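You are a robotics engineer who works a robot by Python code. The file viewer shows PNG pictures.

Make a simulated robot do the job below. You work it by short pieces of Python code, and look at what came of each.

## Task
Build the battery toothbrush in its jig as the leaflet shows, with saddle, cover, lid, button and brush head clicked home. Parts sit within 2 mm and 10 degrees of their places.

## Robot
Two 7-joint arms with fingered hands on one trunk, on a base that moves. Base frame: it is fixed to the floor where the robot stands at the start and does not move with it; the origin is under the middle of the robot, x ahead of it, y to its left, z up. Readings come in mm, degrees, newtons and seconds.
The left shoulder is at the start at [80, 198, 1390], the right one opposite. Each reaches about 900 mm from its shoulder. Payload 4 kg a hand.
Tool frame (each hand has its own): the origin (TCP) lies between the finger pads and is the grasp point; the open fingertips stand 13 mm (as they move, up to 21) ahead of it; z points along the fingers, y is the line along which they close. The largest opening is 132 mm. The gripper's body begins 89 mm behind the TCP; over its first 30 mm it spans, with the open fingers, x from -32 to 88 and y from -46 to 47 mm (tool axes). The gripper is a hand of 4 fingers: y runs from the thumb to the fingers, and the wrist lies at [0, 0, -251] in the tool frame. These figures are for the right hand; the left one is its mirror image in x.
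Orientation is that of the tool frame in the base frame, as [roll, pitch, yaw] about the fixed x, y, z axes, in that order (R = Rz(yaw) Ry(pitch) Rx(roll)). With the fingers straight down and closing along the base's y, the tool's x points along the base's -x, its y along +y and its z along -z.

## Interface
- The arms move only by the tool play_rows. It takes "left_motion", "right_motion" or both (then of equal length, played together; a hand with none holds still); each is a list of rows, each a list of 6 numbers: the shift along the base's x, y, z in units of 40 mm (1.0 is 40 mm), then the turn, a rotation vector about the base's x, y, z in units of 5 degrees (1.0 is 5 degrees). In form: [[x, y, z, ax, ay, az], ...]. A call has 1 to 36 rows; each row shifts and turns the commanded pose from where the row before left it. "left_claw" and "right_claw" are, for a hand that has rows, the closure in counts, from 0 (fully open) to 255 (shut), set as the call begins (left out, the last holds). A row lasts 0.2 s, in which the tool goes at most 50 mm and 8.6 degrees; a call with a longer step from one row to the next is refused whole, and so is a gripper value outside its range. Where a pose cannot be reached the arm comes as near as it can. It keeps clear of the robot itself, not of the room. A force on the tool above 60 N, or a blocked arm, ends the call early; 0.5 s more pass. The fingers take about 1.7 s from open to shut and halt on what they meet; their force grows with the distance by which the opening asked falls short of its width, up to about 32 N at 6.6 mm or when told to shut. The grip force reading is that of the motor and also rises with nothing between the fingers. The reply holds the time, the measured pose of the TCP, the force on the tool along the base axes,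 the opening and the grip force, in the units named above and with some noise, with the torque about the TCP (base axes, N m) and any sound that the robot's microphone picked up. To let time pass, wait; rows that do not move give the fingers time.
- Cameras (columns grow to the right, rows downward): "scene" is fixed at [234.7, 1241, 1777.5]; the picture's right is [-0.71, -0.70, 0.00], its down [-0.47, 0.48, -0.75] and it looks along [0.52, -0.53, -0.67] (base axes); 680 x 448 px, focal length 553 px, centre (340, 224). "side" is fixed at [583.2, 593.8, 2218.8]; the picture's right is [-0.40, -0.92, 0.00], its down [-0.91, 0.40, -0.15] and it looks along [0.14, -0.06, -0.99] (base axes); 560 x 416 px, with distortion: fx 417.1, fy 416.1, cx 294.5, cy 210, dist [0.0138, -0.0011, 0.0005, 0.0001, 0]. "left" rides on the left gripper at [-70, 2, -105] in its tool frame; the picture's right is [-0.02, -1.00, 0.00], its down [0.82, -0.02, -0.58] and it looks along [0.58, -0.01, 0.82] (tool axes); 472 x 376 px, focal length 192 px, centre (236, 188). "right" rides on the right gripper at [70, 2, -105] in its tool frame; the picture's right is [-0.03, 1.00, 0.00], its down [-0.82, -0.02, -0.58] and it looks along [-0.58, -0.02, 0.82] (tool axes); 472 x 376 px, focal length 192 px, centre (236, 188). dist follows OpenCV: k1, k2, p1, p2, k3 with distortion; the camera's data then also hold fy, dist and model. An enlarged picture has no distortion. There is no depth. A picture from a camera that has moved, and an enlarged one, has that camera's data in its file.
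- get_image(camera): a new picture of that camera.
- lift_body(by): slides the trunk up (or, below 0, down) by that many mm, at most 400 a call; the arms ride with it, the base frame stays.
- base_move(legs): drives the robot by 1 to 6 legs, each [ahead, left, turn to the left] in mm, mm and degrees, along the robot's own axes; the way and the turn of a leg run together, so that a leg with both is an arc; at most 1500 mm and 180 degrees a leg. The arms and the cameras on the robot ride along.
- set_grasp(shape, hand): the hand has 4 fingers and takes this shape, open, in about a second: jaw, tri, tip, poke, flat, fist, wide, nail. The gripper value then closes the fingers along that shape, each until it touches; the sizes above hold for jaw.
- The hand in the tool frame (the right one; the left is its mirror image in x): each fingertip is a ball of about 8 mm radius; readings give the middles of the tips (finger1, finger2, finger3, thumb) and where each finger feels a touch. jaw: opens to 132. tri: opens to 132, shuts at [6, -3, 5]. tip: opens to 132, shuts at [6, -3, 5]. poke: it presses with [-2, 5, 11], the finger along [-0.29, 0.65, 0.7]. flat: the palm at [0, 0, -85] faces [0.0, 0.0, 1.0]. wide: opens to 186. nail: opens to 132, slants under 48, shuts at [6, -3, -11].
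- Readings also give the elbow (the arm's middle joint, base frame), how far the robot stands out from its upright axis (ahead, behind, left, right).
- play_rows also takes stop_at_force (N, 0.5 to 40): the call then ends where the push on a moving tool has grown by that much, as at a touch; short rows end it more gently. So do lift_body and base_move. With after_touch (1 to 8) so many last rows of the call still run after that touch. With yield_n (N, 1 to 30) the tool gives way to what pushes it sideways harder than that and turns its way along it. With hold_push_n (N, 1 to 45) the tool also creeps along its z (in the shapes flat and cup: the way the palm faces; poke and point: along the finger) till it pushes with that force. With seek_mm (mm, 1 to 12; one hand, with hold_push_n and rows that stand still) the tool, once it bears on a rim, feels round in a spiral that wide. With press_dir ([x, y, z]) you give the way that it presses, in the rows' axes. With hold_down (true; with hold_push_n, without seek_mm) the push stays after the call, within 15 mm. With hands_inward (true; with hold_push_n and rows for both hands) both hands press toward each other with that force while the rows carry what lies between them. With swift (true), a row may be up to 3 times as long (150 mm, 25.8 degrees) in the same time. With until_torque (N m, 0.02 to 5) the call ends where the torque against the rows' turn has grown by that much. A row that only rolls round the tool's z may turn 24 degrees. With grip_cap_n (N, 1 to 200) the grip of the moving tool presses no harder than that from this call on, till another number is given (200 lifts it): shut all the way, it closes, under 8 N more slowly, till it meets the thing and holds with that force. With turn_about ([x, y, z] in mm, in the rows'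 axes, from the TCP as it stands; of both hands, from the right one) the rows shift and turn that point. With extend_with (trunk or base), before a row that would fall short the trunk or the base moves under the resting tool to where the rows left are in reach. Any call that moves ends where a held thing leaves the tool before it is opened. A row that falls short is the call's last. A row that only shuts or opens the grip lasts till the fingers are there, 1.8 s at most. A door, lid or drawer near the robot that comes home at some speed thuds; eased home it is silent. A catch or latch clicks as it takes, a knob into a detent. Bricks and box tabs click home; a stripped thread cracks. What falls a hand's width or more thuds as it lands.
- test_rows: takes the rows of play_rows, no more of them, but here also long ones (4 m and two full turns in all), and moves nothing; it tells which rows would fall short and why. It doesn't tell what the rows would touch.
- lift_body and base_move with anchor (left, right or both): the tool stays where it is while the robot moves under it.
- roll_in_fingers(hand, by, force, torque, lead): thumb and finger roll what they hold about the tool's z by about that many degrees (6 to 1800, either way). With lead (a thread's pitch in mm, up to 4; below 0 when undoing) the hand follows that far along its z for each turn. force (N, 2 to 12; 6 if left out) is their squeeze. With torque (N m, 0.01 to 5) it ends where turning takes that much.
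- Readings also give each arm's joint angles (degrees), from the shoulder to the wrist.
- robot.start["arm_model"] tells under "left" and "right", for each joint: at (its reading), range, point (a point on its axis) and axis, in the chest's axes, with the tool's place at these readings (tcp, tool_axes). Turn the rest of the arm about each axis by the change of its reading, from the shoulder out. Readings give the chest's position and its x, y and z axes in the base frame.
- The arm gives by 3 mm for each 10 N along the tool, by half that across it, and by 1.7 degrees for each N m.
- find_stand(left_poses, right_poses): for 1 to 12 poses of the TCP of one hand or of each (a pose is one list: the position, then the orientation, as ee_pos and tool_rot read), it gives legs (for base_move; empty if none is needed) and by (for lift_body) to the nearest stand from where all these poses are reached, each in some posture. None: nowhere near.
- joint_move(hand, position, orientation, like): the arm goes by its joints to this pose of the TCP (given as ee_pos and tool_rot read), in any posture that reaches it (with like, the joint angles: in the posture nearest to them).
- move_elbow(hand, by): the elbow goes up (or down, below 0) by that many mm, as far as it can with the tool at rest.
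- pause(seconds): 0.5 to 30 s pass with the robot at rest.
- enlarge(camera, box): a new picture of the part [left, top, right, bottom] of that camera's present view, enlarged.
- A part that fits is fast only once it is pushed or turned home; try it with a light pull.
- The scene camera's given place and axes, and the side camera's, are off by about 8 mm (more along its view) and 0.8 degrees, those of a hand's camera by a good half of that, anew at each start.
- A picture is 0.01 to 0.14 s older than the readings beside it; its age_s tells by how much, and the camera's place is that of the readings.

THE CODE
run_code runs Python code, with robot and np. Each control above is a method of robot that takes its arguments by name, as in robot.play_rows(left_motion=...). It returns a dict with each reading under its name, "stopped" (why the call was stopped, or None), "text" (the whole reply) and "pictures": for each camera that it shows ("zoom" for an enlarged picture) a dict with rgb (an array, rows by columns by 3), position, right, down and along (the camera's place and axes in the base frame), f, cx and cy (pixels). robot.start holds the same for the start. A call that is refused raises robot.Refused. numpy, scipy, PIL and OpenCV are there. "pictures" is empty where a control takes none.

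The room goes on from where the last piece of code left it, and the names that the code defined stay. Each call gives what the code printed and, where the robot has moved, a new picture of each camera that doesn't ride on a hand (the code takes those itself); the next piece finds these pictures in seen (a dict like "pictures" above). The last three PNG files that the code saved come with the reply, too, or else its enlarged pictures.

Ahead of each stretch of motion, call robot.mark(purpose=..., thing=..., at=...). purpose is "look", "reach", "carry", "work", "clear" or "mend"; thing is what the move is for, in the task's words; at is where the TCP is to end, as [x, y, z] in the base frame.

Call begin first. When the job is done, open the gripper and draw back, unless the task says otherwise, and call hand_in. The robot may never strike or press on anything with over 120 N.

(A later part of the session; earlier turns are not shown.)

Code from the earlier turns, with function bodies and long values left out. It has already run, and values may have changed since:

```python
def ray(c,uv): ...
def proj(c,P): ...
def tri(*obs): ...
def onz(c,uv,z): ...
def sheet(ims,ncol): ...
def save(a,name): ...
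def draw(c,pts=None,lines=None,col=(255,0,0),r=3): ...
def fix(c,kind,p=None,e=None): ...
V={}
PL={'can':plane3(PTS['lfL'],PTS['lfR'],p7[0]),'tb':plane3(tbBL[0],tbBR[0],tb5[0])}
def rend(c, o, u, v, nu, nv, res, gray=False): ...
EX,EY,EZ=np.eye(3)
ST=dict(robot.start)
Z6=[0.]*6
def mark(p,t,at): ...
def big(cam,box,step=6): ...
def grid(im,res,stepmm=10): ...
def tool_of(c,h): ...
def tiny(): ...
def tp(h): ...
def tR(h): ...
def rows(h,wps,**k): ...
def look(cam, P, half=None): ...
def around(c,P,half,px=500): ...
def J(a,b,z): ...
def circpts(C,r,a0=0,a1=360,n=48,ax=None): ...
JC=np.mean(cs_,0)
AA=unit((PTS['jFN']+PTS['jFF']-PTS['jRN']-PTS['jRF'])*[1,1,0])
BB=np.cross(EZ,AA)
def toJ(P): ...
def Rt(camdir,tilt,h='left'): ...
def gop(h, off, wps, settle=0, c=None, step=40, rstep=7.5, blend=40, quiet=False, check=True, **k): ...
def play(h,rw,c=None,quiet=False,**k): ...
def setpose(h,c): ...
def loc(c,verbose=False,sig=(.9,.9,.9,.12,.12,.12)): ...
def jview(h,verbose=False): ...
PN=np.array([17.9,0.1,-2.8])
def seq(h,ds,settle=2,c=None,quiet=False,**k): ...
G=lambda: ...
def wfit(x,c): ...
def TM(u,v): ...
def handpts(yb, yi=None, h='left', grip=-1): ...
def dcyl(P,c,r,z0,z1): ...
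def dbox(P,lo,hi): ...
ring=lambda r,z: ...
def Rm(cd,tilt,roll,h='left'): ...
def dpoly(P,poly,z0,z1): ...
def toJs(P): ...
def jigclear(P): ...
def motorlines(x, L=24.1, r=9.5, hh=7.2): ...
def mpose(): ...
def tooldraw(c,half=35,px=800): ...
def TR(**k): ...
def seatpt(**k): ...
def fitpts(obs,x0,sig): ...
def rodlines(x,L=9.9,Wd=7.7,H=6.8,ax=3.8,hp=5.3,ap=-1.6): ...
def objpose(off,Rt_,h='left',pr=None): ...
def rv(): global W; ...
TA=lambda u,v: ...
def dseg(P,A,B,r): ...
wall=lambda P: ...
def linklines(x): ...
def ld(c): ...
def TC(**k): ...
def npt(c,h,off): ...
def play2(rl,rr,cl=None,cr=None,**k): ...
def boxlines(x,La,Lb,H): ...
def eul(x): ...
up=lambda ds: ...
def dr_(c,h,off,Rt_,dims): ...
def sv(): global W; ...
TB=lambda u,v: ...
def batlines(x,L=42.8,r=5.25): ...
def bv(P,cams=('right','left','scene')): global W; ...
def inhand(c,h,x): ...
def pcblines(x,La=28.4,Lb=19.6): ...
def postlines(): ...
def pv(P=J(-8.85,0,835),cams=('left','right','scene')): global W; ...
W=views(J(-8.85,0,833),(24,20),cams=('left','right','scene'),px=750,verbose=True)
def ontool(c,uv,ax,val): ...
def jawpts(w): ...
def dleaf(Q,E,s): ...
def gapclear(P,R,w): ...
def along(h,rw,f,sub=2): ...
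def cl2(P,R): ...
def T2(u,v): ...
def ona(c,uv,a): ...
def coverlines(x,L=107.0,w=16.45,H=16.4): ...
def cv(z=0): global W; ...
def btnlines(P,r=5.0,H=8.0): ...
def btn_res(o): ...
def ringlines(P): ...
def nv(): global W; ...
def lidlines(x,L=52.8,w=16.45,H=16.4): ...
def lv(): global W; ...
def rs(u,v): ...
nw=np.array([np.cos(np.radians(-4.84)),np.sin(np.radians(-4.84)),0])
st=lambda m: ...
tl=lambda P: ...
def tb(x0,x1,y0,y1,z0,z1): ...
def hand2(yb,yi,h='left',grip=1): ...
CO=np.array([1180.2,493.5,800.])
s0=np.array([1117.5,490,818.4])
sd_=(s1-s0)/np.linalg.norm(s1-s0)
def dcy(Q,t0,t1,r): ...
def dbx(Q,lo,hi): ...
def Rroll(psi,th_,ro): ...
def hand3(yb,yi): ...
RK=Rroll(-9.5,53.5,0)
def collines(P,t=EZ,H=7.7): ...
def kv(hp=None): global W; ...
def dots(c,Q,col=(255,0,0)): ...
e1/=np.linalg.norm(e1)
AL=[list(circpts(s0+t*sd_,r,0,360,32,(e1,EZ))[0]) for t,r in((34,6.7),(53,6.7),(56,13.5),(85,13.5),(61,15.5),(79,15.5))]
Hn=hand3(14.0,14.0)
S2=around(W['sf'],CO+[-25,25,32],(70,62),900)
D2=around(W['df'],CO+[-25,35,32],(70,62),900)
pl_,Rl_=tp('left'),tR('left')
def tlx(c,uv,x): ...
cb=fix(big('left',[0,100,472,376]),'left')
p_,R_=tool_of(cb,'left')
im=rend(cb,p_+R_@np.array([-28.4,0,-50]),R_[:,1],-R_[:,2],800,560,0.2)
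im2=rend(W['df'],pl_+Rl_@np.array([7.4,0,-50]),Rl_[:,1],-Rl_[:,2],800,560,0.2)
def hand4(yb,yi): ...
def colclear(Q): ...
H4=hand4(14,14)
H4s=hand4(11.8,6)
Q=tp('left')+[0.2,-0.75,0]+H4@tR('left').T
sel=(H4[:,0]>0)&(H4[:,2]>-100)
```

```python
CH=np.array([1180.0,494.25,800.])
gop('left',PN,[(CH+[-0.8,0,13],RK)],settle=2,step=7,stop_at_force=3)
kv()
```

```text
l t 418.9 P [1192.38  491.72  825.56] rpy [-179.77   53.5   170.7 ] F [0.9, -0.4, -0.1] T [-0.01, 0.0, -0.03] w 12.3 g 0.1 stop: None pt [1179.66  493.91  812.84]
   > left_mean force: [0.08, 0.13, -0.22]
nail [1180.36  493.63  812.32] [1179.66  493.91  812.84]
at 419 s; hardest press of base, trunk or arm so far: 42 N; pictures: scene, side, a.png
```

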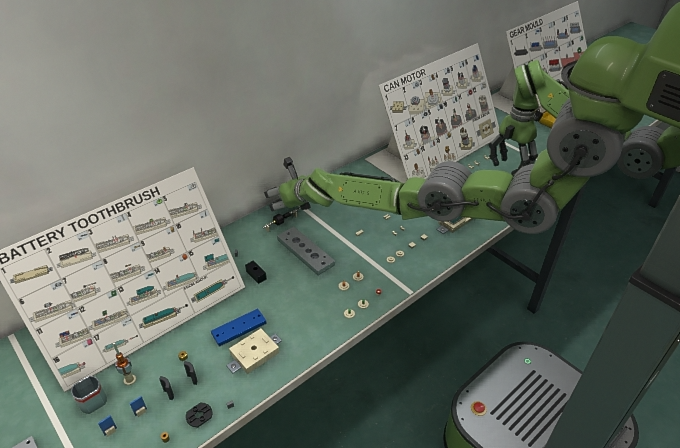

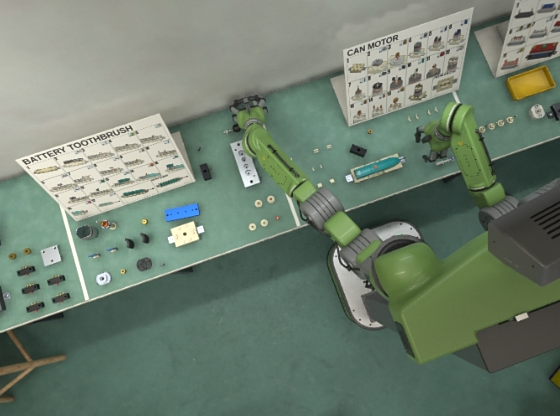

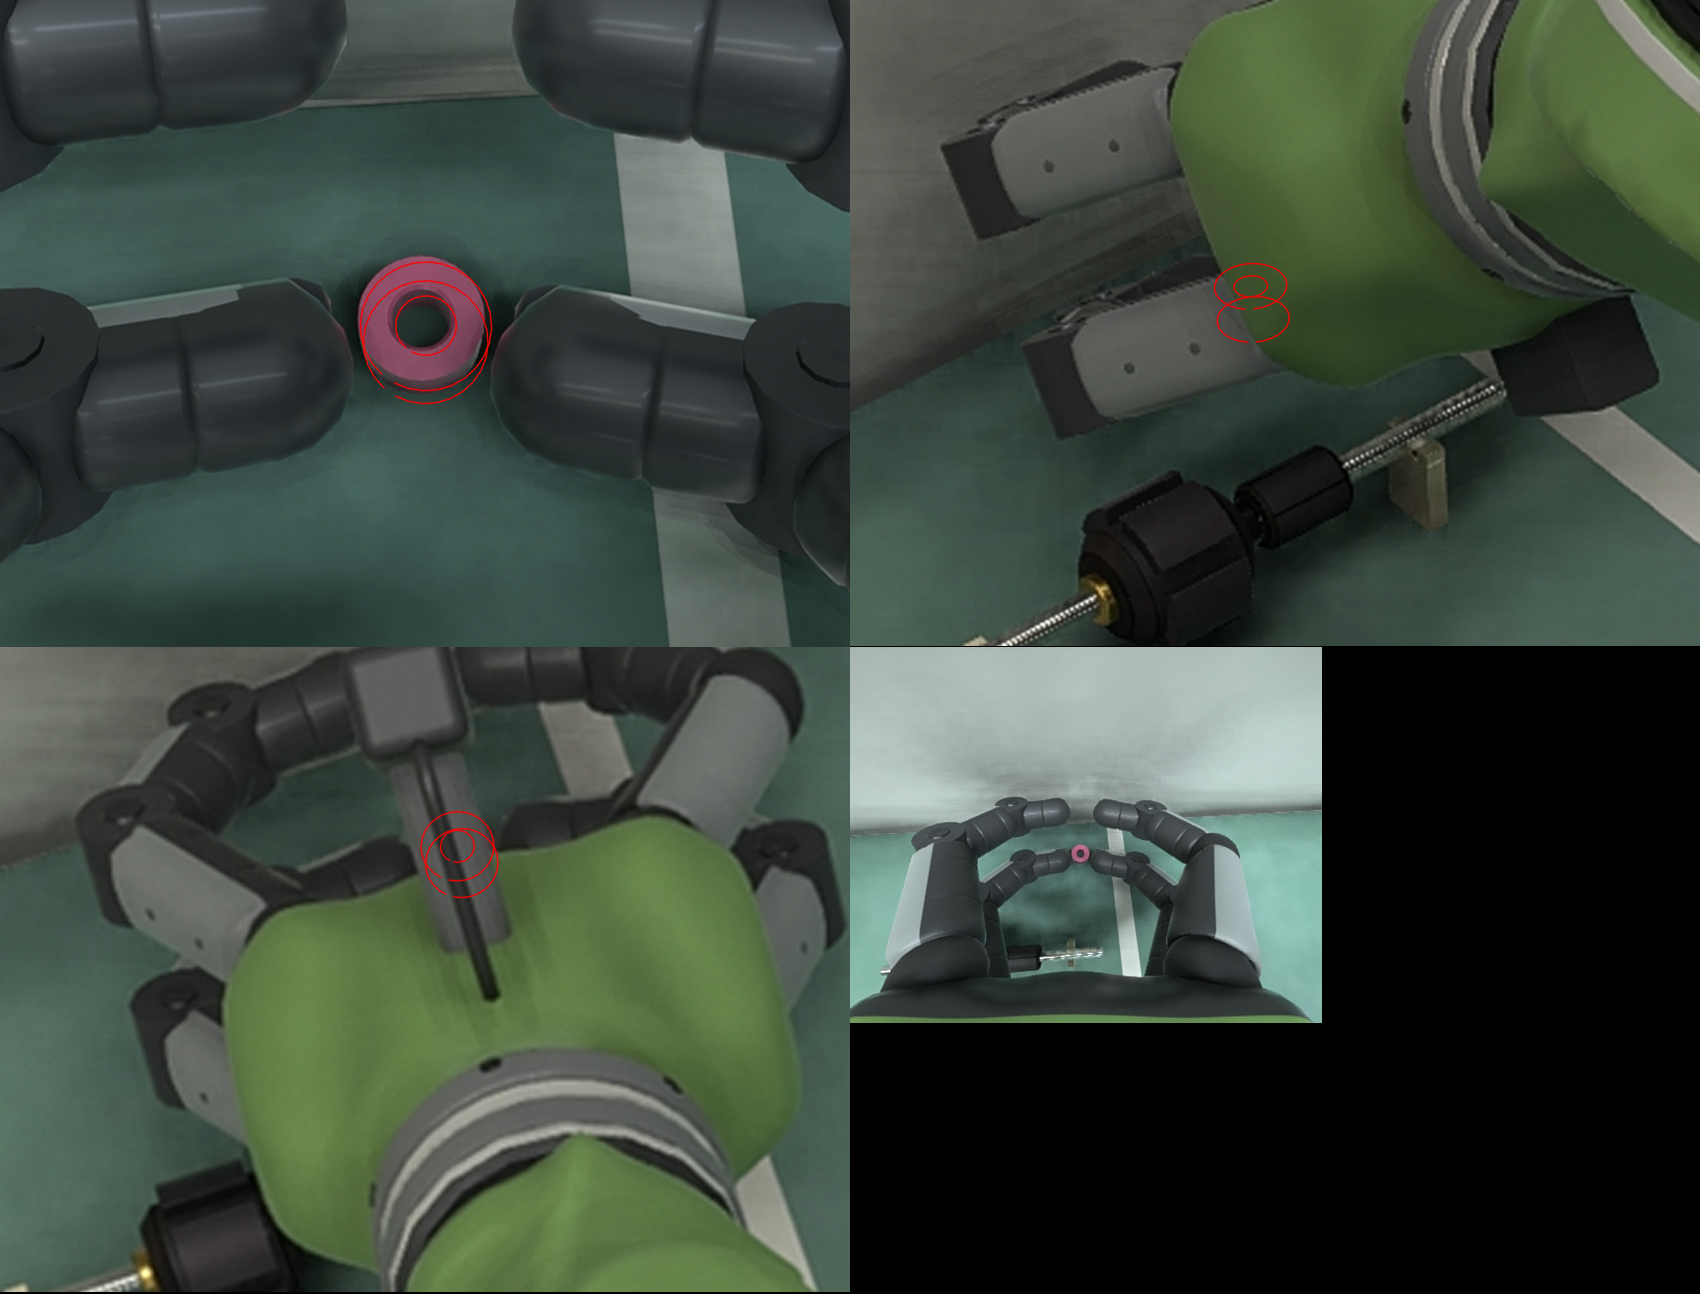

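```python
Pc=onz(W['l'],(421,318),807.7); nl=npt(W['lf'],'left',PN); print(Pc,nl)
fw=np.array([np.cos(np.radians(-9.5)),np.sin(np.radians(-9.5)),0])
d=np.r_[(Pc+0.5*fw-nl)[:2],0]; print(d); d*=0.8
seq('left',[d+[0,0,-2.2],[0,0,-2],[0,0,-1.4],[0,0,-1.1]],settle=2,stop_at_force=2)
kv()
```

```text
[1180.95  493.84  807.7 ] [1180.36  493.63  812.32]
[1.09 0.13 0.  ]
l t 420.3 P [1193.38  491.98  819.  ] rpy [-179.5    53.39  170.95] F [-0.4, 0.1, -0.6] T [0.0, 0.0, -0.01] w 12.3 g 0.1 stop: None 
   > left_mean force: [-0.29, -0.25, -0.03]
nail [1180.66  494.72  807.17] [1180.64  494.14  806.3 ]
at 420 s; hardest press of base, trunk or arm so far: 42 N; pictures: scene, side, a.png
```

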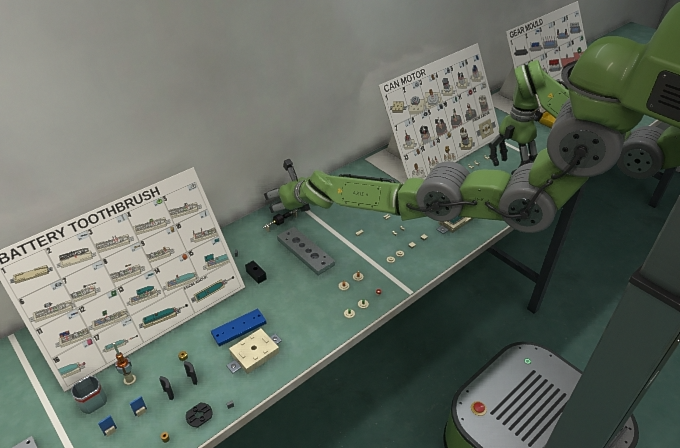

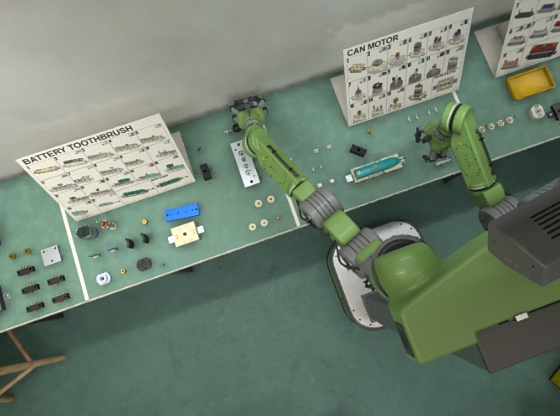

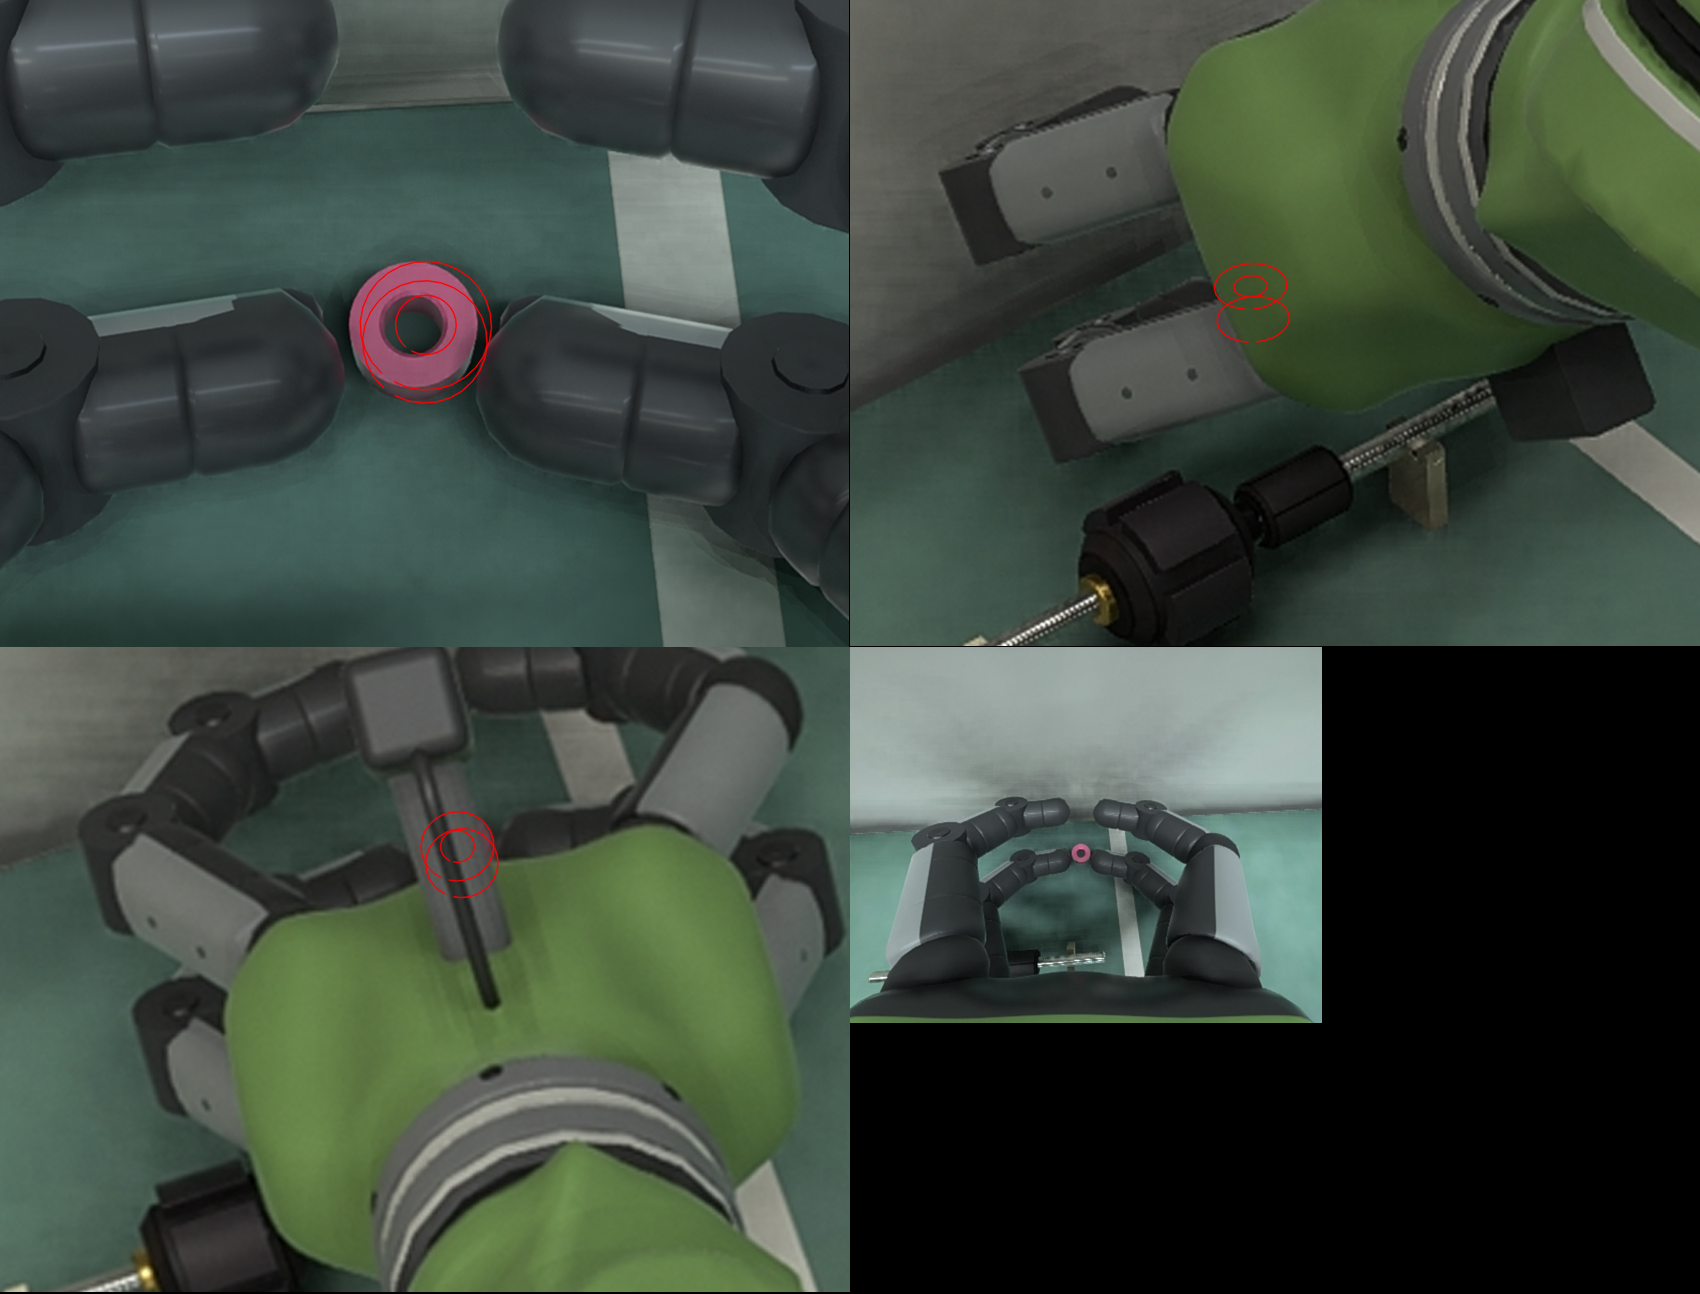

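```python
seq('left',[0.15*fw+[0,0,-0.6],[0,0,-0.5]],settle=1,stop_at_force=1.5)
play('left',[Z6]*6,c=255,grip_cap_n=5); print(ST['left_fingertips'])
kv()
```

```text
l t 421.1 P [1193.57  491.81  817.63] rpy [-179.63   53.44  170.81] F [-0.1, 0.4, 0.0] T [0.0, 0.03, -0.02] w 12.3 g 0.2 stop: None 
l t 422.9 P [1193.52  491.73  817.52] rpy [-179.64   53.43  170.82] F [1.0, 0.5, 0.1] T [0.0, 0.01, 0.0] w 1.2 g 5.4 stop: None 
   > left_mean force: [-0.07, 0.14, 0.41]
   > left_touch: [-, [14.9, 6.2, -3.8], [14.5, -6.4, -3.2], -]
[[-18.2, 6.5, -12.4], [18.2, 11.0, -10.8], [18.6, -11.2, -10.1], [-18.2, -7.2, -10.6]]
nail [1181.27  494.28  805.09] [1180.79  493.91  804.81]
at 423 s; hardest press of base, trunk or arm so far: 42 N; pictures: scene, side, a.png
```

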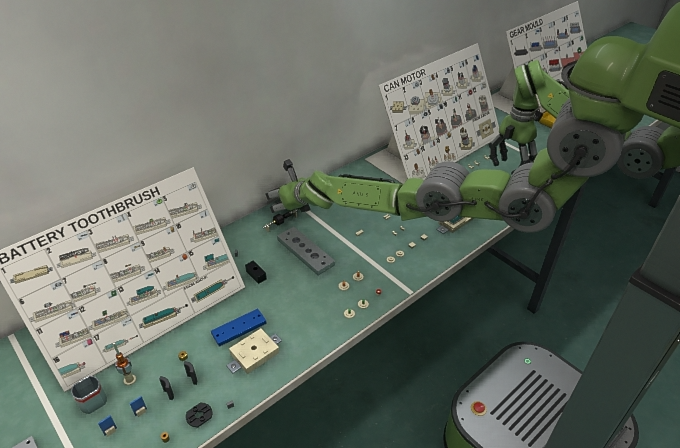

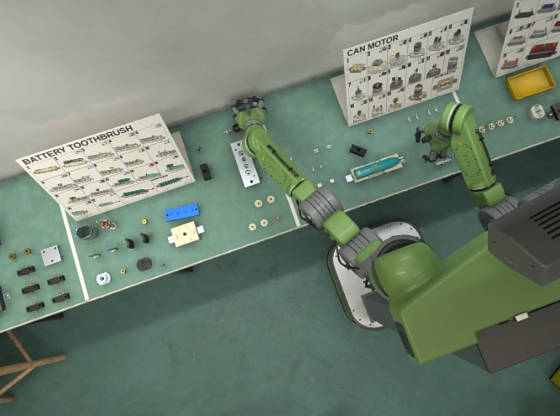

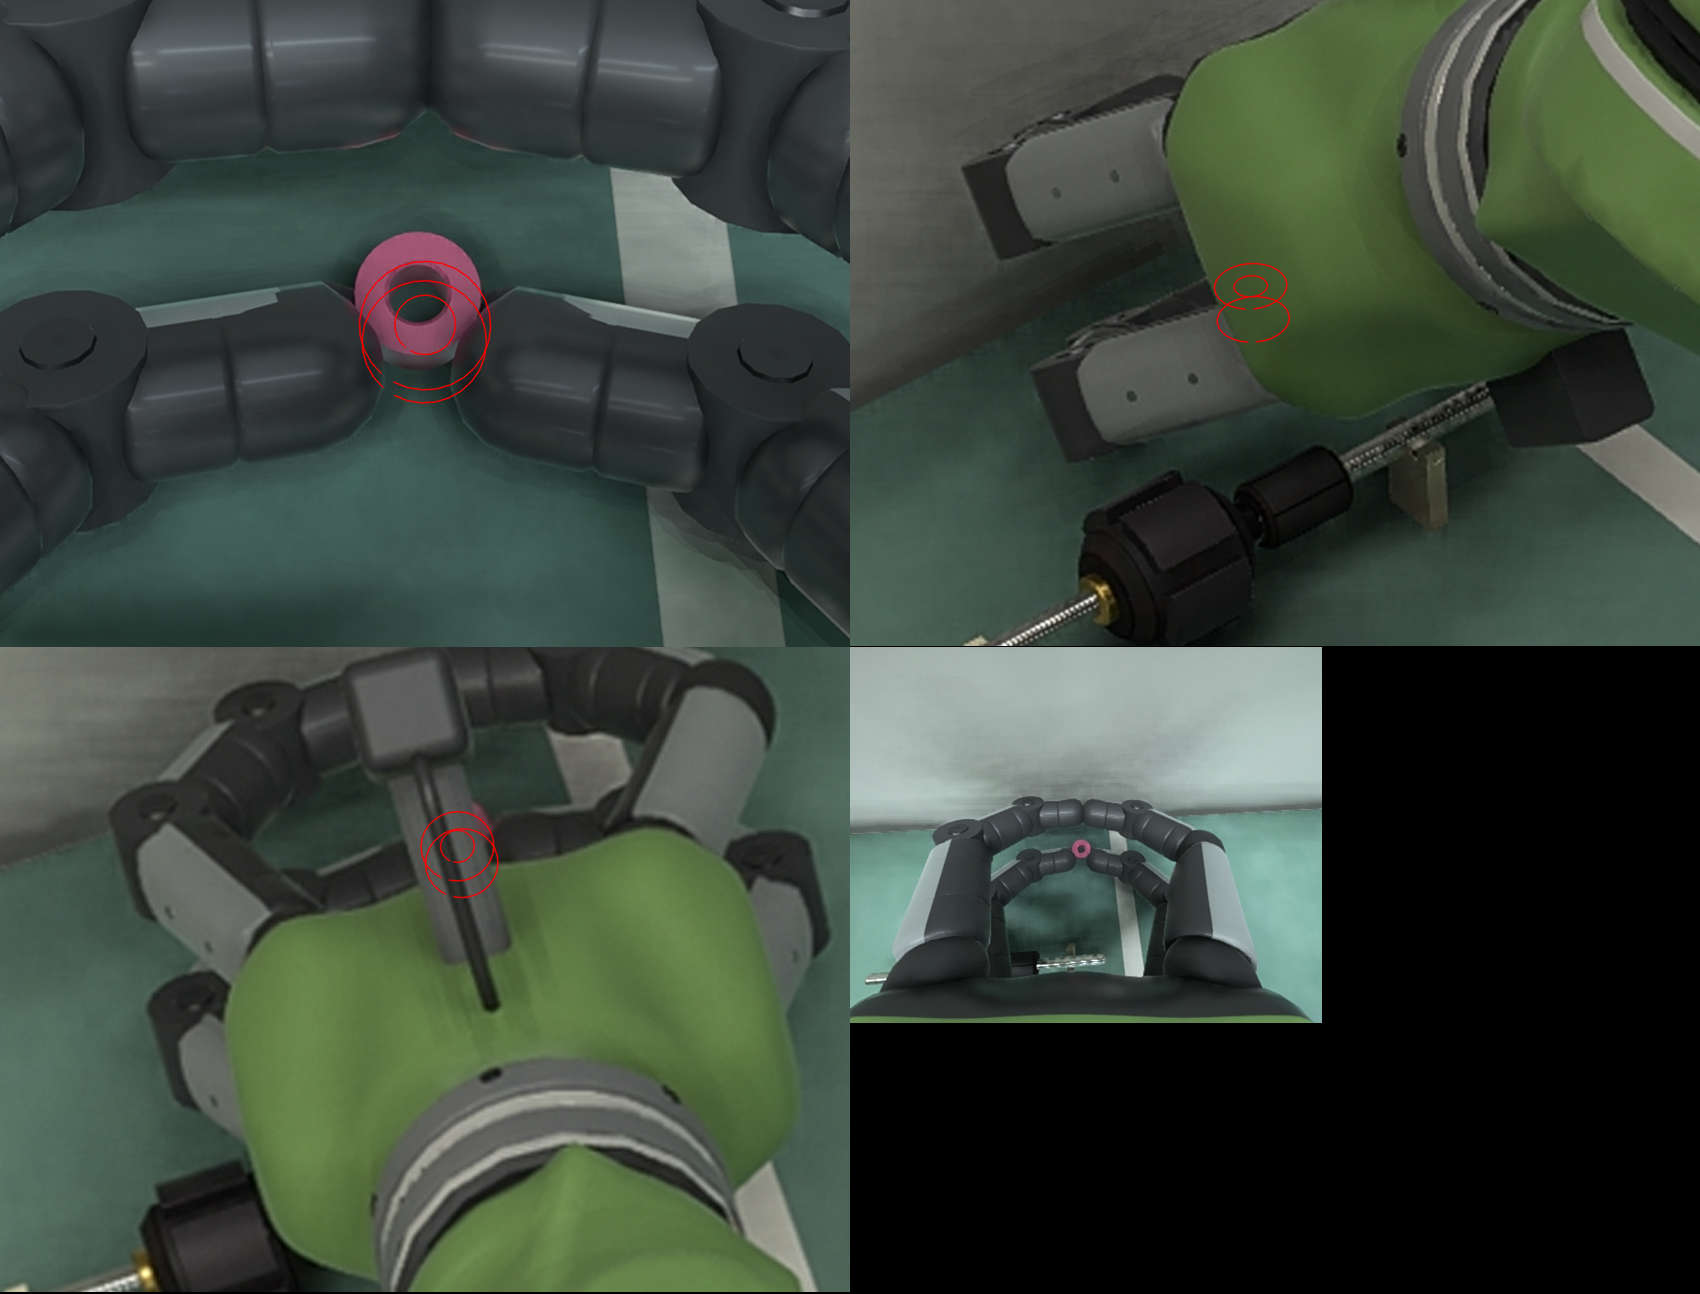

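```python
def colzoom():
    c=look('left',tp('left')+tR('left')@PN,16); p_,R_=tool_of(c,'left')
    return around(c,p_+R_@(PN+[-3,0,2]),(13,11),600),c
K0,c0=colzoom()
mark('carry','collar',J(100,0.3,815))
seq('left',[[-0.5,-0.5,3],[-1,-1,3]],settle=2)
K1,c1=colzoom()
save(sheet([K0,K1],2),'a.png')
```

```text
l t 423.9 P [1192.19  489.92  823.66] rpy [-179.76   53.47  170.7 ] F [0.1, 0.0, 0.0] T [0.04, -0.03, 0.03] w 1.2 g 5.0 stop: None 
   > left_mean force: [-0.14, 0.12, 0.09]
   > left_touch: [-, [14.4, 5.4, -2.3], [13.7, -5.7, -2.9], -]
at 424 s; hardest press of base, trunk or arm so far: 42 N; pictures: scene, side, a.png
```

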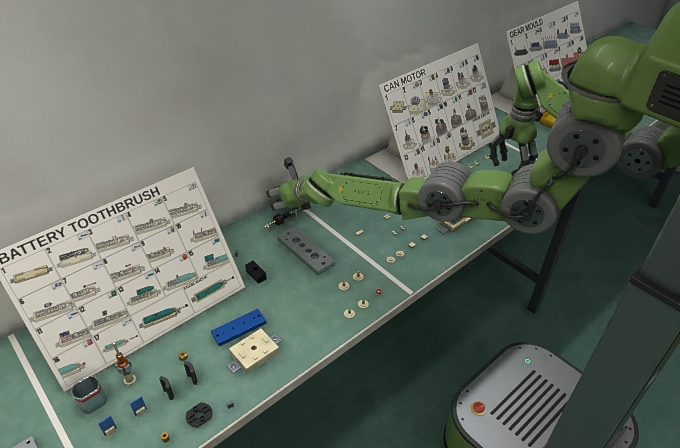

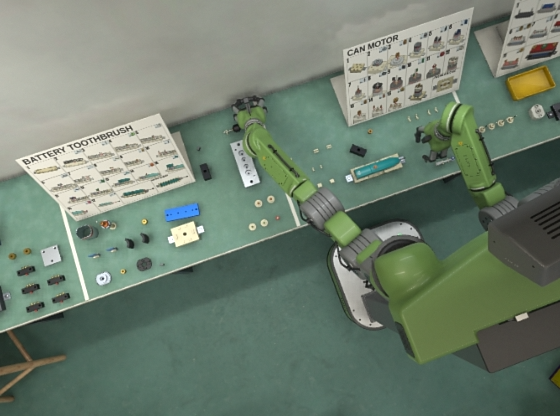

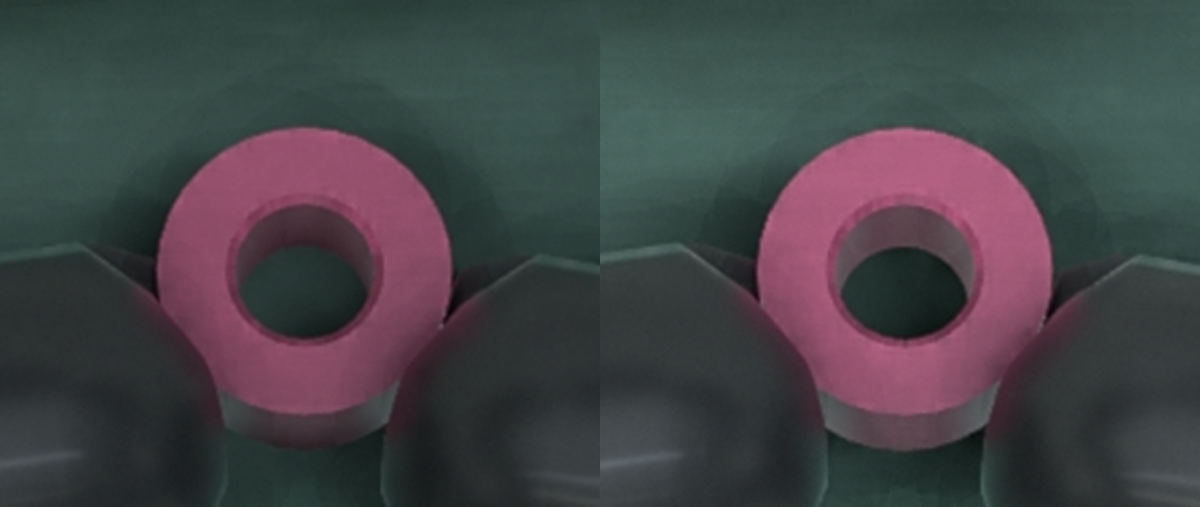

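```python
p_,R_=tool_of(c0,'left'); zc=tp('left')[2]
ztop=807.7+(p_[2]-817.55)
Ptop=onz(K0,(304.5,271),ztop); offK=R_.T@(Ptop-p_); tK=R_.T@EZ
print(offK,tK,'OD',np.linalg.norm(onz(K0,(157,271),ztop)-onz(K0,(452,271),ztop)),'ID',np.linalg.norm(onz(K0,(237,271),ztop)-onz(K0,(372,271),ztop)),np.linalg.norm(onz(K0,(226,271),ztop)-onz(K0,(383,271),ztop)))
n0=tp('left')+tR('left')@PN
wps=[(n0+[-4,-14,9]-RK@PN,RK),(n0+[-22,-70,14]-Rt(-14,-50)@PN,Rt(-14,-50))]
rw=rows('left',wps,step=18,blend=8)
cc=along('left',rw,lambda P,R:colclear(P+H4s@R.T),2); print(np.round(cc[:,3:].min(0),1),len(rw))
assert cc[:,3].min()>4.5 and cc[:,4].min()>7
play('left',rw+[Z6])
K2,c2=colzoom()
save(sheet([K1,K2],2),'a.png')
```

```text
[14.31 -0.09 -2.76] [-0.8 -0.  -0.6] OD 12.595022999034558 ID 5.76381524885573 6.703104619205246
[5.3 9.1 7.1] 6
l t 425.6 P [1170.6   418.88  837.34] rpy [-179.59   50.05  166.27] F [-0.8, 0.1, 0.4] T [-0.03, -0.01, -0.01] w 1.2 g 5.1 stop: None 
   > left_touch: [-, [14.3, 6.2, -3.2], [13.9, -5.5, -3.2], -]
at 426 s; hardest press of base, trunk or arm so far: 42 N; pictures: scene, side, a.png
```

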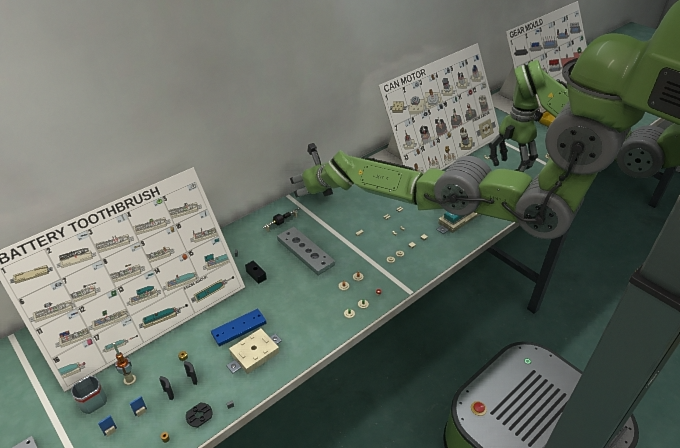

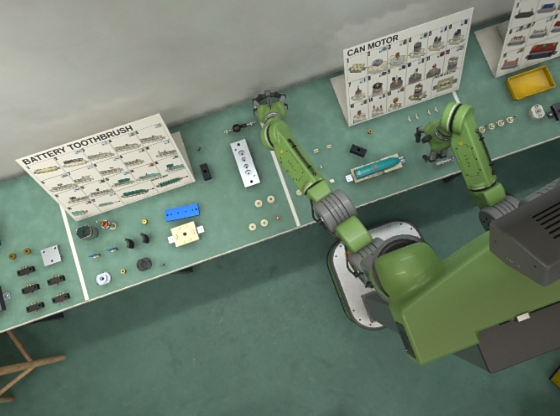

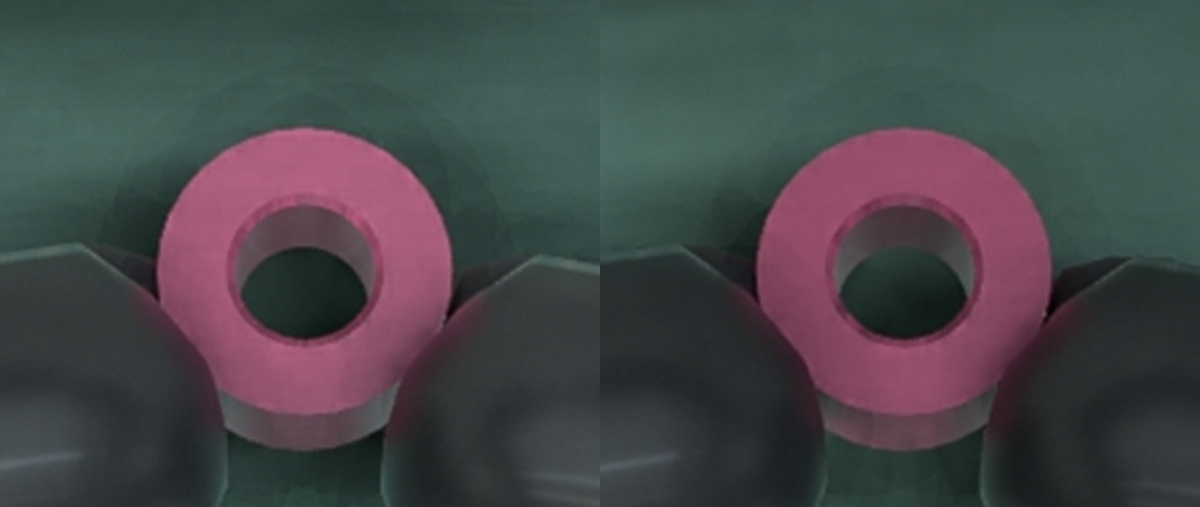

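```python
cr=jview('right',True)
cn=look('right',J(95,0,819),40); cn=loc(cn,True); V['Rnose']=cn
BH=np.array([722,-55,815.])
cbh=look('right',BH,60); V['Rbh']=cbh
cs=look('scene',BH,50); cd_=look('side',BH,50); csn=look('scene',J(95,0,819),30); cdn=look('side',J(95,0,819),30)
N_=[around(c,J(95,0,817),(22,22),600) for c in (cn,csn,cdn)]
B_=[around(c,BH,(48,48),600) for c in (cbh,cs,cd_)]
save(sheet(N_+B_,3),'a.png')
```

```text
loc right [-0.77 -0.19  0.08 -0.04  0.02  0.17] (278, 1.0, 0.12)
loc right [ 0.05  0.06  0.25 -0.07 -0.02  0.15] (117, 1.0, 0.07)
at 426 s; hardest press of base, trunk or arm so far: 42 N; pictures: a.png
```

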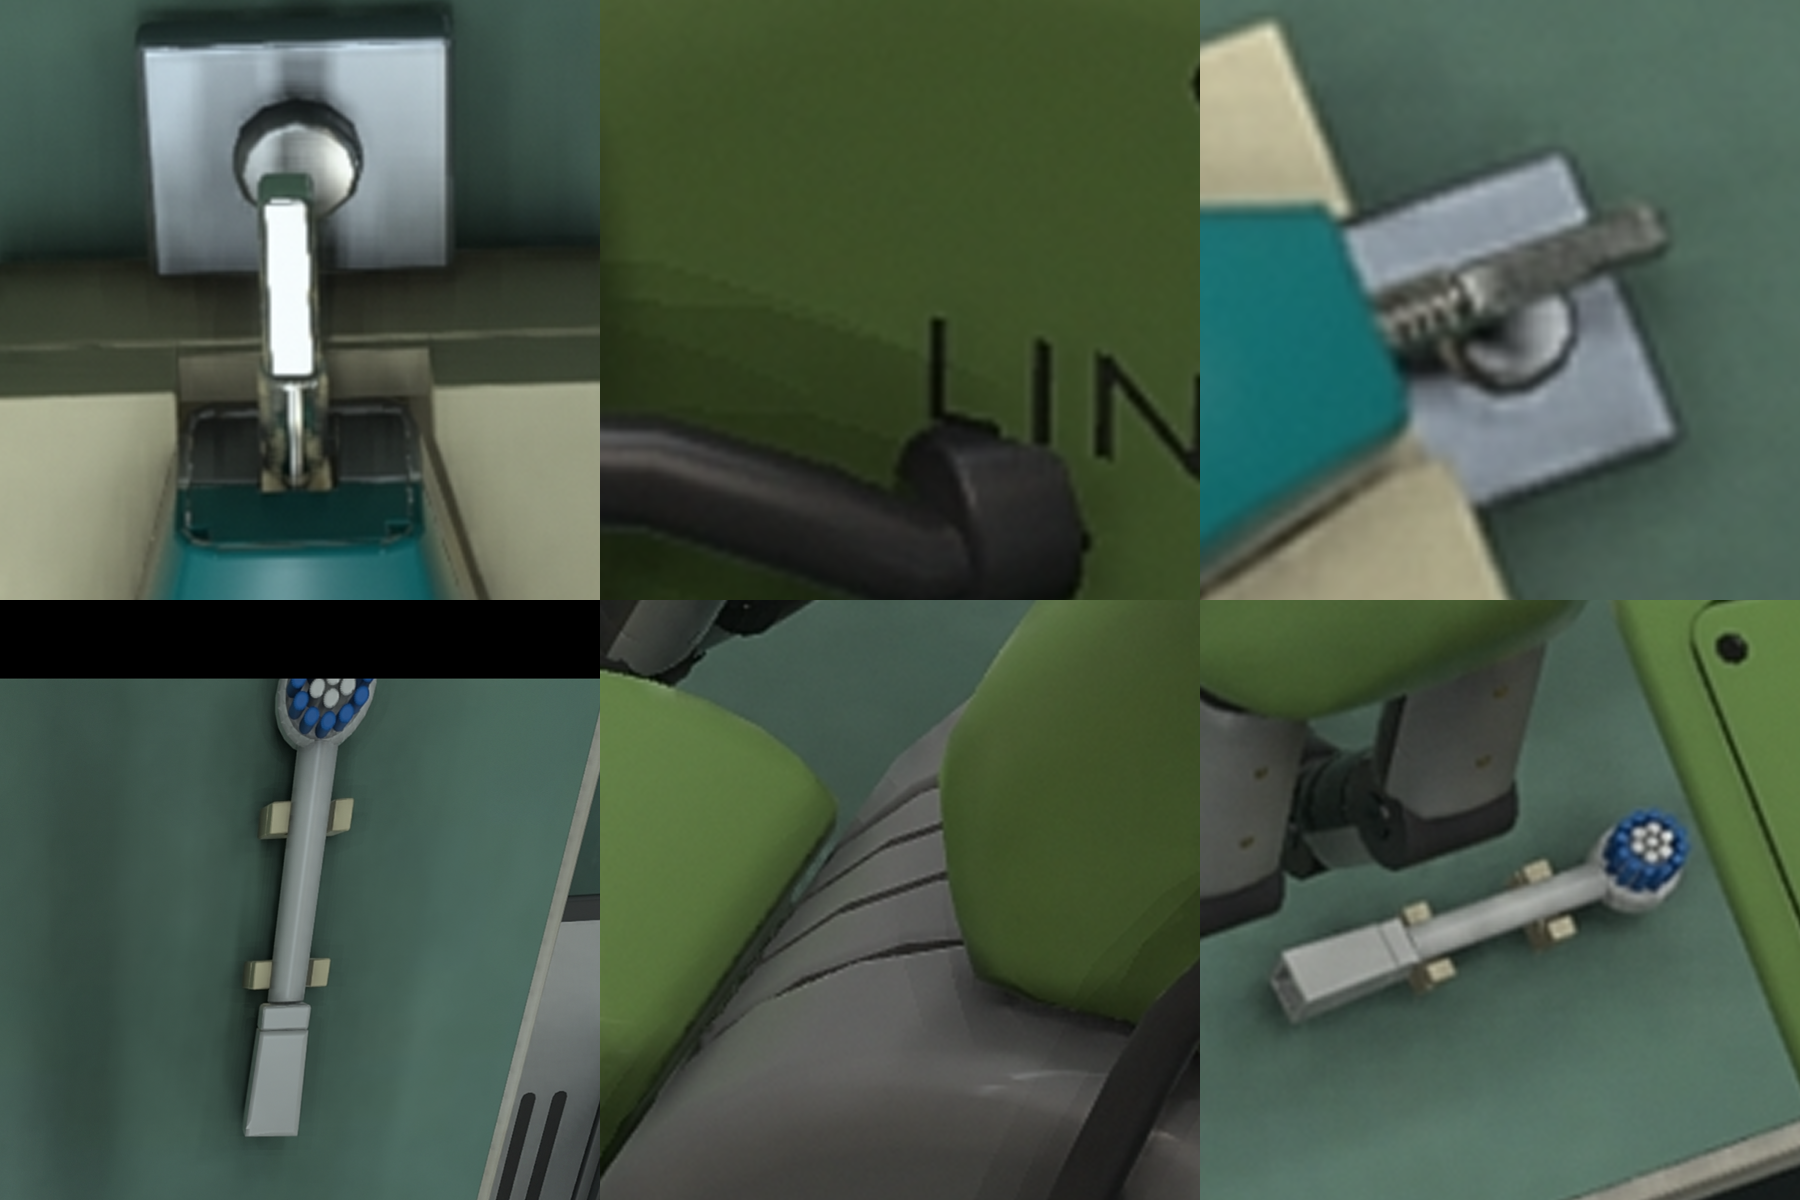

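```python
P,e=tri((N_[0],(287,200)),(N_[2],(457,222))); print('tip top',toJ(P),e)
for z in (821.0,821.5): print(z,'tip',toJ(onz(N_[0],(287,200),z)),'edges',toJ(onz(N_[0],(261,200),z)),toJ(onz(N_[0],(313,200),z)),'step',toJ(onz(N_[0],(293,377),z)))
def ona(c,uv,a):
    o,d=ray(c,uv); t=(a-toJ(o)[0])/(d@AA); return toJ(o+t*d)
for a in (107.5,108.5): print('tip face',ona(N_[0],(286,174),a),ona(N_[0],(287,200),a))
print('nose face',[ona(N_[0],uv,82.2) for uv in [(297,400),(297,484),(300,547),(178,484),(419,482)]])
print('plate',toJ(onz(N_[0],(143,45),803)),toJ(onz(N_[0],(446,40),803)),'slot',toJ(onz(N_[0],(178,395),817.7)),toJ(onz(N_[0],(434,386),817.7)),ona(N_[0],(300,350),87))
RKp=Rt(265.16,29.5); print('axis',toJ(JC+RKp@tK*10)-toJ(JC))
Ktop=J(121,0.6,826)
p0=tp('left')
wl=[(np.array([1110,392,866.]),Rt(335,-42)),(np.array([950,315,888.]),Rt(305,-15)),(np.array([815,150,892.]),Rt(275,18)),(J(121,0.6,868)-RKp@offK,RKp),(Ktop-RKp@offK,RKp)]
wr=[(np.array([760,-240,905.]),Rt(-94.84,0,'right'))]
rl=rows('left',wl,step=36,rstep=8,blend=22); n=len(rl)
rr=rows('right',wr,step=30); rr=rr+[Z6]*(n-len(rr))
print(n,robot.test_rows(left_motion=rl,right_motion=rr)['text'][:80])
print(robot.test_rows(left_motion=rl+[list(np.r_[(-32*AA-5*EZ)/40,0,0,0])],right_motion=rr+[Z6])['text'][:80])
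def fl(P,R):
    Q=P+H4s@R.T; j=toJ(Q); ov=(np.abs(j[:,0])<110)&(np.abs(j[:,1])<26)
    d=Q-PL['can']['o']; dl=np.sqrt(np.maximum(-(d@PL['can']['u']),0)**2+(d@PL['can']['n'])**2+np.maximum(d@PL['can']['v']-300,0)**2).min()
    return Q[:,2].min(),(j[ov,2].min() if ov.any() else 999),dl,Q[:,1].min()
print(np.round(along('left',rl,fl,1)))
tiny()
```

```text
tip top [106.76   0.85 821.  ] [0.17, 0.17]
821.0 tip [106.8    0.68 821.  ] edges [106.86   2.5  821.  ] [106.74  -1.14 821.  ] step [ 90.96   0.71 821.  ]
821.5 tip [107.15   0.67 821.5 ] edges [107.21   2.49 821.5 ] [107.09  -1.14 821.5 ] step [ 91.35   0.7  821.5 ]
tip face [107.5    0.71 818.81] [107.5    0.67 821.99]
tip face [108.5    0.69 820.25] [108.5    0.65 823.4 ]
nose face [array([ 82.2 ,   0.58, 812.85]), array([ 82.2 ,   0.67, 822.72]), array([ 82.2 ,   0.52, 829.7 ]), array([ 82.2 ,   9.51, 822.37]), array([ 82.2 ,  -8.36, 822.85])]
plate [108.59  11.25 803.  ] [108.25 -11.35 803.  ] slot [ 86.9    9.38 817.7 ] [ 87.12  -9.72 817.7 ] [ 87.     0.22 812.78]
axis [ 9.92 -0.04  1.23]
19 right hand would fall short: row 5 (row 5: the arm would meet the robot's body; 
right hand would fall short: row 5 (row 5: the arm would meet the robot's body; 
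[[1160.  414.  842.  826.  999.  194.  364.]
 [1134.  402.  855.  840.  999.  174.  354.]
 [1103.  389.  866.  852.  999.  153.  341.]
 [1072.  374.  871.  859.  999.  135.  327.]
 [1040.  358.  876.  866.  999.  123.  312.]
 [1009.  344.  880.  872.  999.  116.  298.]
 [ 977.  328.  884.  879.  999.  111.  277.]
 [ 949.  310.  888.  885.  999.  108.  248.]
 [ 925.  284.  889.  888.  999.  100.  210.]
 [ 902.  257.  889.  891.  999.   91.  171.]
 [ 880.  229.  890.  892.  914.   96.  131.]
 [ 857.  202.  891.  891.  901.  109.   92.]
 [ 835.  174.  891.  889.  893.  125.   51.]
 [ 816.  146.  889.  885.  885.  137.   -2.]
 [ 804.  113.  880.  874.  874.  139.  -53.]
 [ 795.   81.  870.  862.  866.  140. -101.]
 [ 787.   54.  855.  847.  867.  138. -142.]
 [ 785.   46.  829.  820.  999.  126. -152.]
 [ 785.   46.  817.  808.  999.  120. -152.]]
at 426 s; hardest press of base, trunk or arm so far: 42 N; pictures: scene, side, z.png
```

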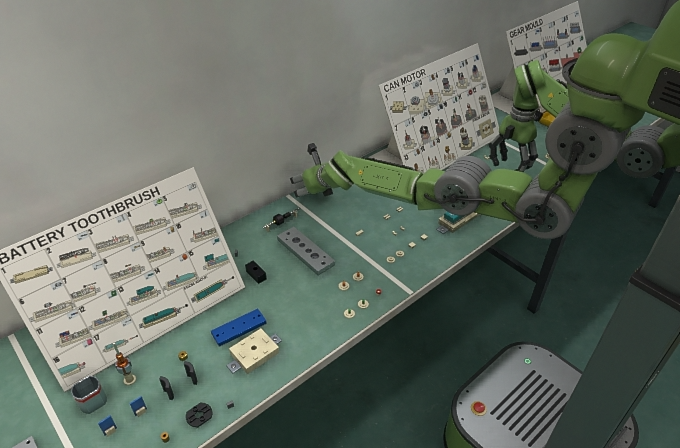

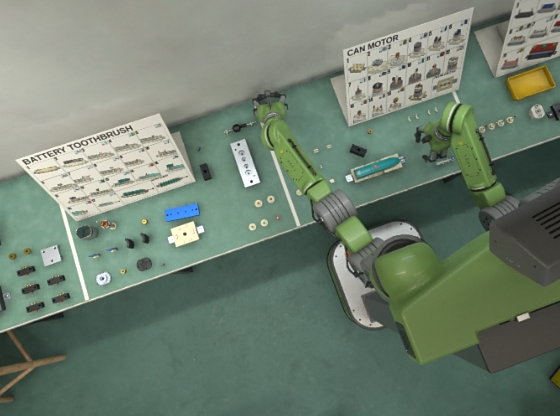

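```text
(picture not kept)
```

```python
Ktop=J(121,0.7,823.5)
wl=[(np.array([1110,392,866.]),Rt(335,-42)),(np.array([950,315,888.]),Rt(305,-15)),(np.array([815,150,892.]),Rt(275,18)),(J(122,0.7,866)-RKp@offK,RKp),(Ktop-RKp@offK,RKp)]
wr=[(np.array([850,-80,902.]),tR('right')),(np.array([860,-265,910.]),Rt(-94.84,0,'right'))]
rl=rows('left',wl,step=34,rstep=8,blend=22); n=len(rl)
rr=rows('right',wr,step=32); rr=rr+[Z6]*(n-len(rr))
print(n,robot.test_rows(left_motion=rl,right_motion=rr)['text'][:200])
print(robot.test_rows(left_motion=rl+[list(np.r_[(-32*AA-4*EZ)/40,0,0,0])],right_motion=rr+[Z6])['text'][:200])
print(np.round(rl[-5:],2))
tiny()
```

```text
20 every row is in reach
left fingertips at the last pose, as now bent (base frame): [[788.0, 24.0, 815.0], [795.0, 56.0, 831.0], [773.0, 58.0, 831.0], [775.0, 26.0, 814.0]]
right fingertips at the last 
every row is in reach
left fingertips at the last pose, as now bent (base frame): [[790.0, 56.0, 811.0], [798.0, 88.0, 827.0], [776.0, 90.0, 827.0], [777.0, 57.0, 810.0]]
right fingertips at the last 
[[-0.23 -0.77 -0.25  0.69  0.01 -0.59]
 [-0.22 -0.76 -0.26  0.67  0.   -0.57]
 [-0.18 -0.61 -0.38  0.54  0.   -0.46]
 [-0.04 -0.12 -0.65  0.12  0.   -0.1 ]
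 [ 0.    0.01 -0.28  0.01 -0.    0.01]]
at 426 s; hardest press of base, trunk or arm so far: 42 N; pictures: scene, side, z.png
```

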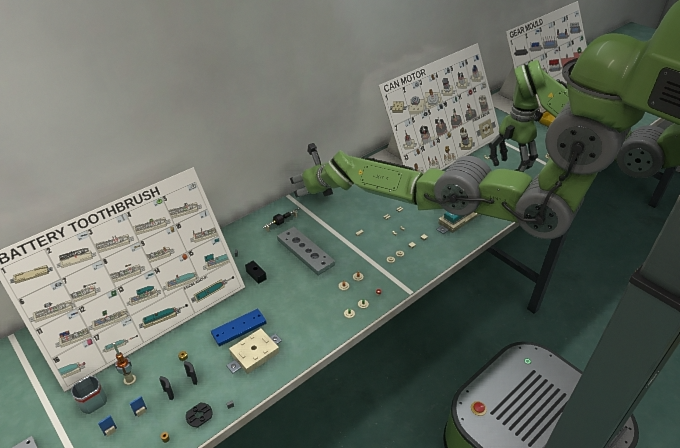

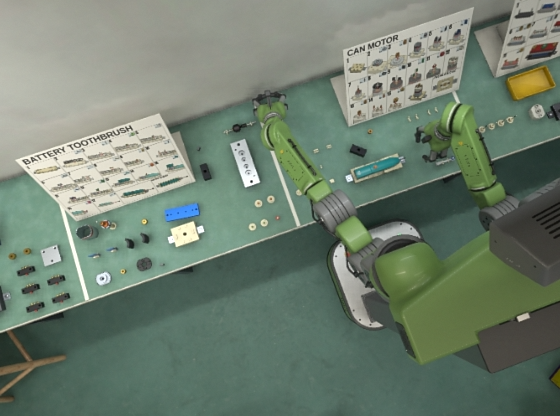

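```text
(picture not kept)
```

```python
Ktop=J(121,0.7,824.5)
wl[-1]=(Ktop-RKp@offK,RKp)
rl=rows('left',wl,step=34,rstep=8,blend=22)
last=np.array(rl[-2])+np.array(rl[-1]); rl=rl[:-2]+[list(last*f) for f in(0.45,0.35,0.2)]
rr=rows('right',wr,step=32); rr=rr+[Z6]*(len(rl)-len(rr))
mark('carry','collar',J(89.8,0.7,820)-RKp@offK)
play2(rl+[Z6]*2,rr+[Z6]*2); print(ST['left_joint angles'])
def rodl():
    sq=lambda a:[J(a,0.7+s*1.75,819.3+t*1.75) for s,t in((1,1),(1,-1),(-1,-1),(-1,1),(1,1))]
    return [sq(106.7),sq(91),list(circpts(J(91,0.7,819.4),2.45,0,360,20,(BB,EZ))[0])]
def kv2():
    global W
    cl=look('left',J(75,0,820),60); cl=loc(cl,True)
    if cl['q'][1]>0.7: setpose('left',cl)
    top=tp('left')+tR('left')@offK; t=tR('left')@tK; bot=top-7.7*t
    print('top',toJ(top),'lead',toJ(bot))
    L=collines(bot,t)+rodl(); M=(top+J(100,0.7,819.3))/2 if toJ(top)[0]>100 else top-4*t
    W={'lf':cl,'l':around(cl,top-4*t,(17,14),750),'s':around(look('scene',M,30),M,(24,20),750),'d':around(look('side',M,30),M,(24,20),750)}
    save(sheet([draw(W['l'],None,L),W['l'],draw(W['s'],None,L),draw(W['d'],None,L)],2),'a.png')
kv2()
```

```text
l t 431.0 P [784.07  45.99 815.08] rpy [180.   -29.67  84.9 ] F [-0.4, 0.4, 0.6] T [0.01, -0.02, 0.01] w 0.0 g 5.2 stop: None 
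   > left_mean force: [0.0, -0.07, 0.05]
r t 431.0 P [ 859.83 -264.17  910.14] rpy [-179.94    0.17  -94.74] F [-0.4, 0.4, 0.0] T [-0.02, 0.01, 0.03] w 44.1 g 0.0 stop: None 
   > right_mean force: [0.14, 0.1, -0.31]
[-55.2, 22.4, 53.1, 5.7, 31.5, -132.8, 102.4]
loc left [-0.02  3.83 -0.3  -0.08 -0.05 -0.05] (122, 0.92, 0.08)
top [125.18   0.15 825.01] lead [117.53   0.21 824.1 ]
at 431 s; hardest press of base, trunk or arm so far: 42 N; pictures: scene, side, a.png
```

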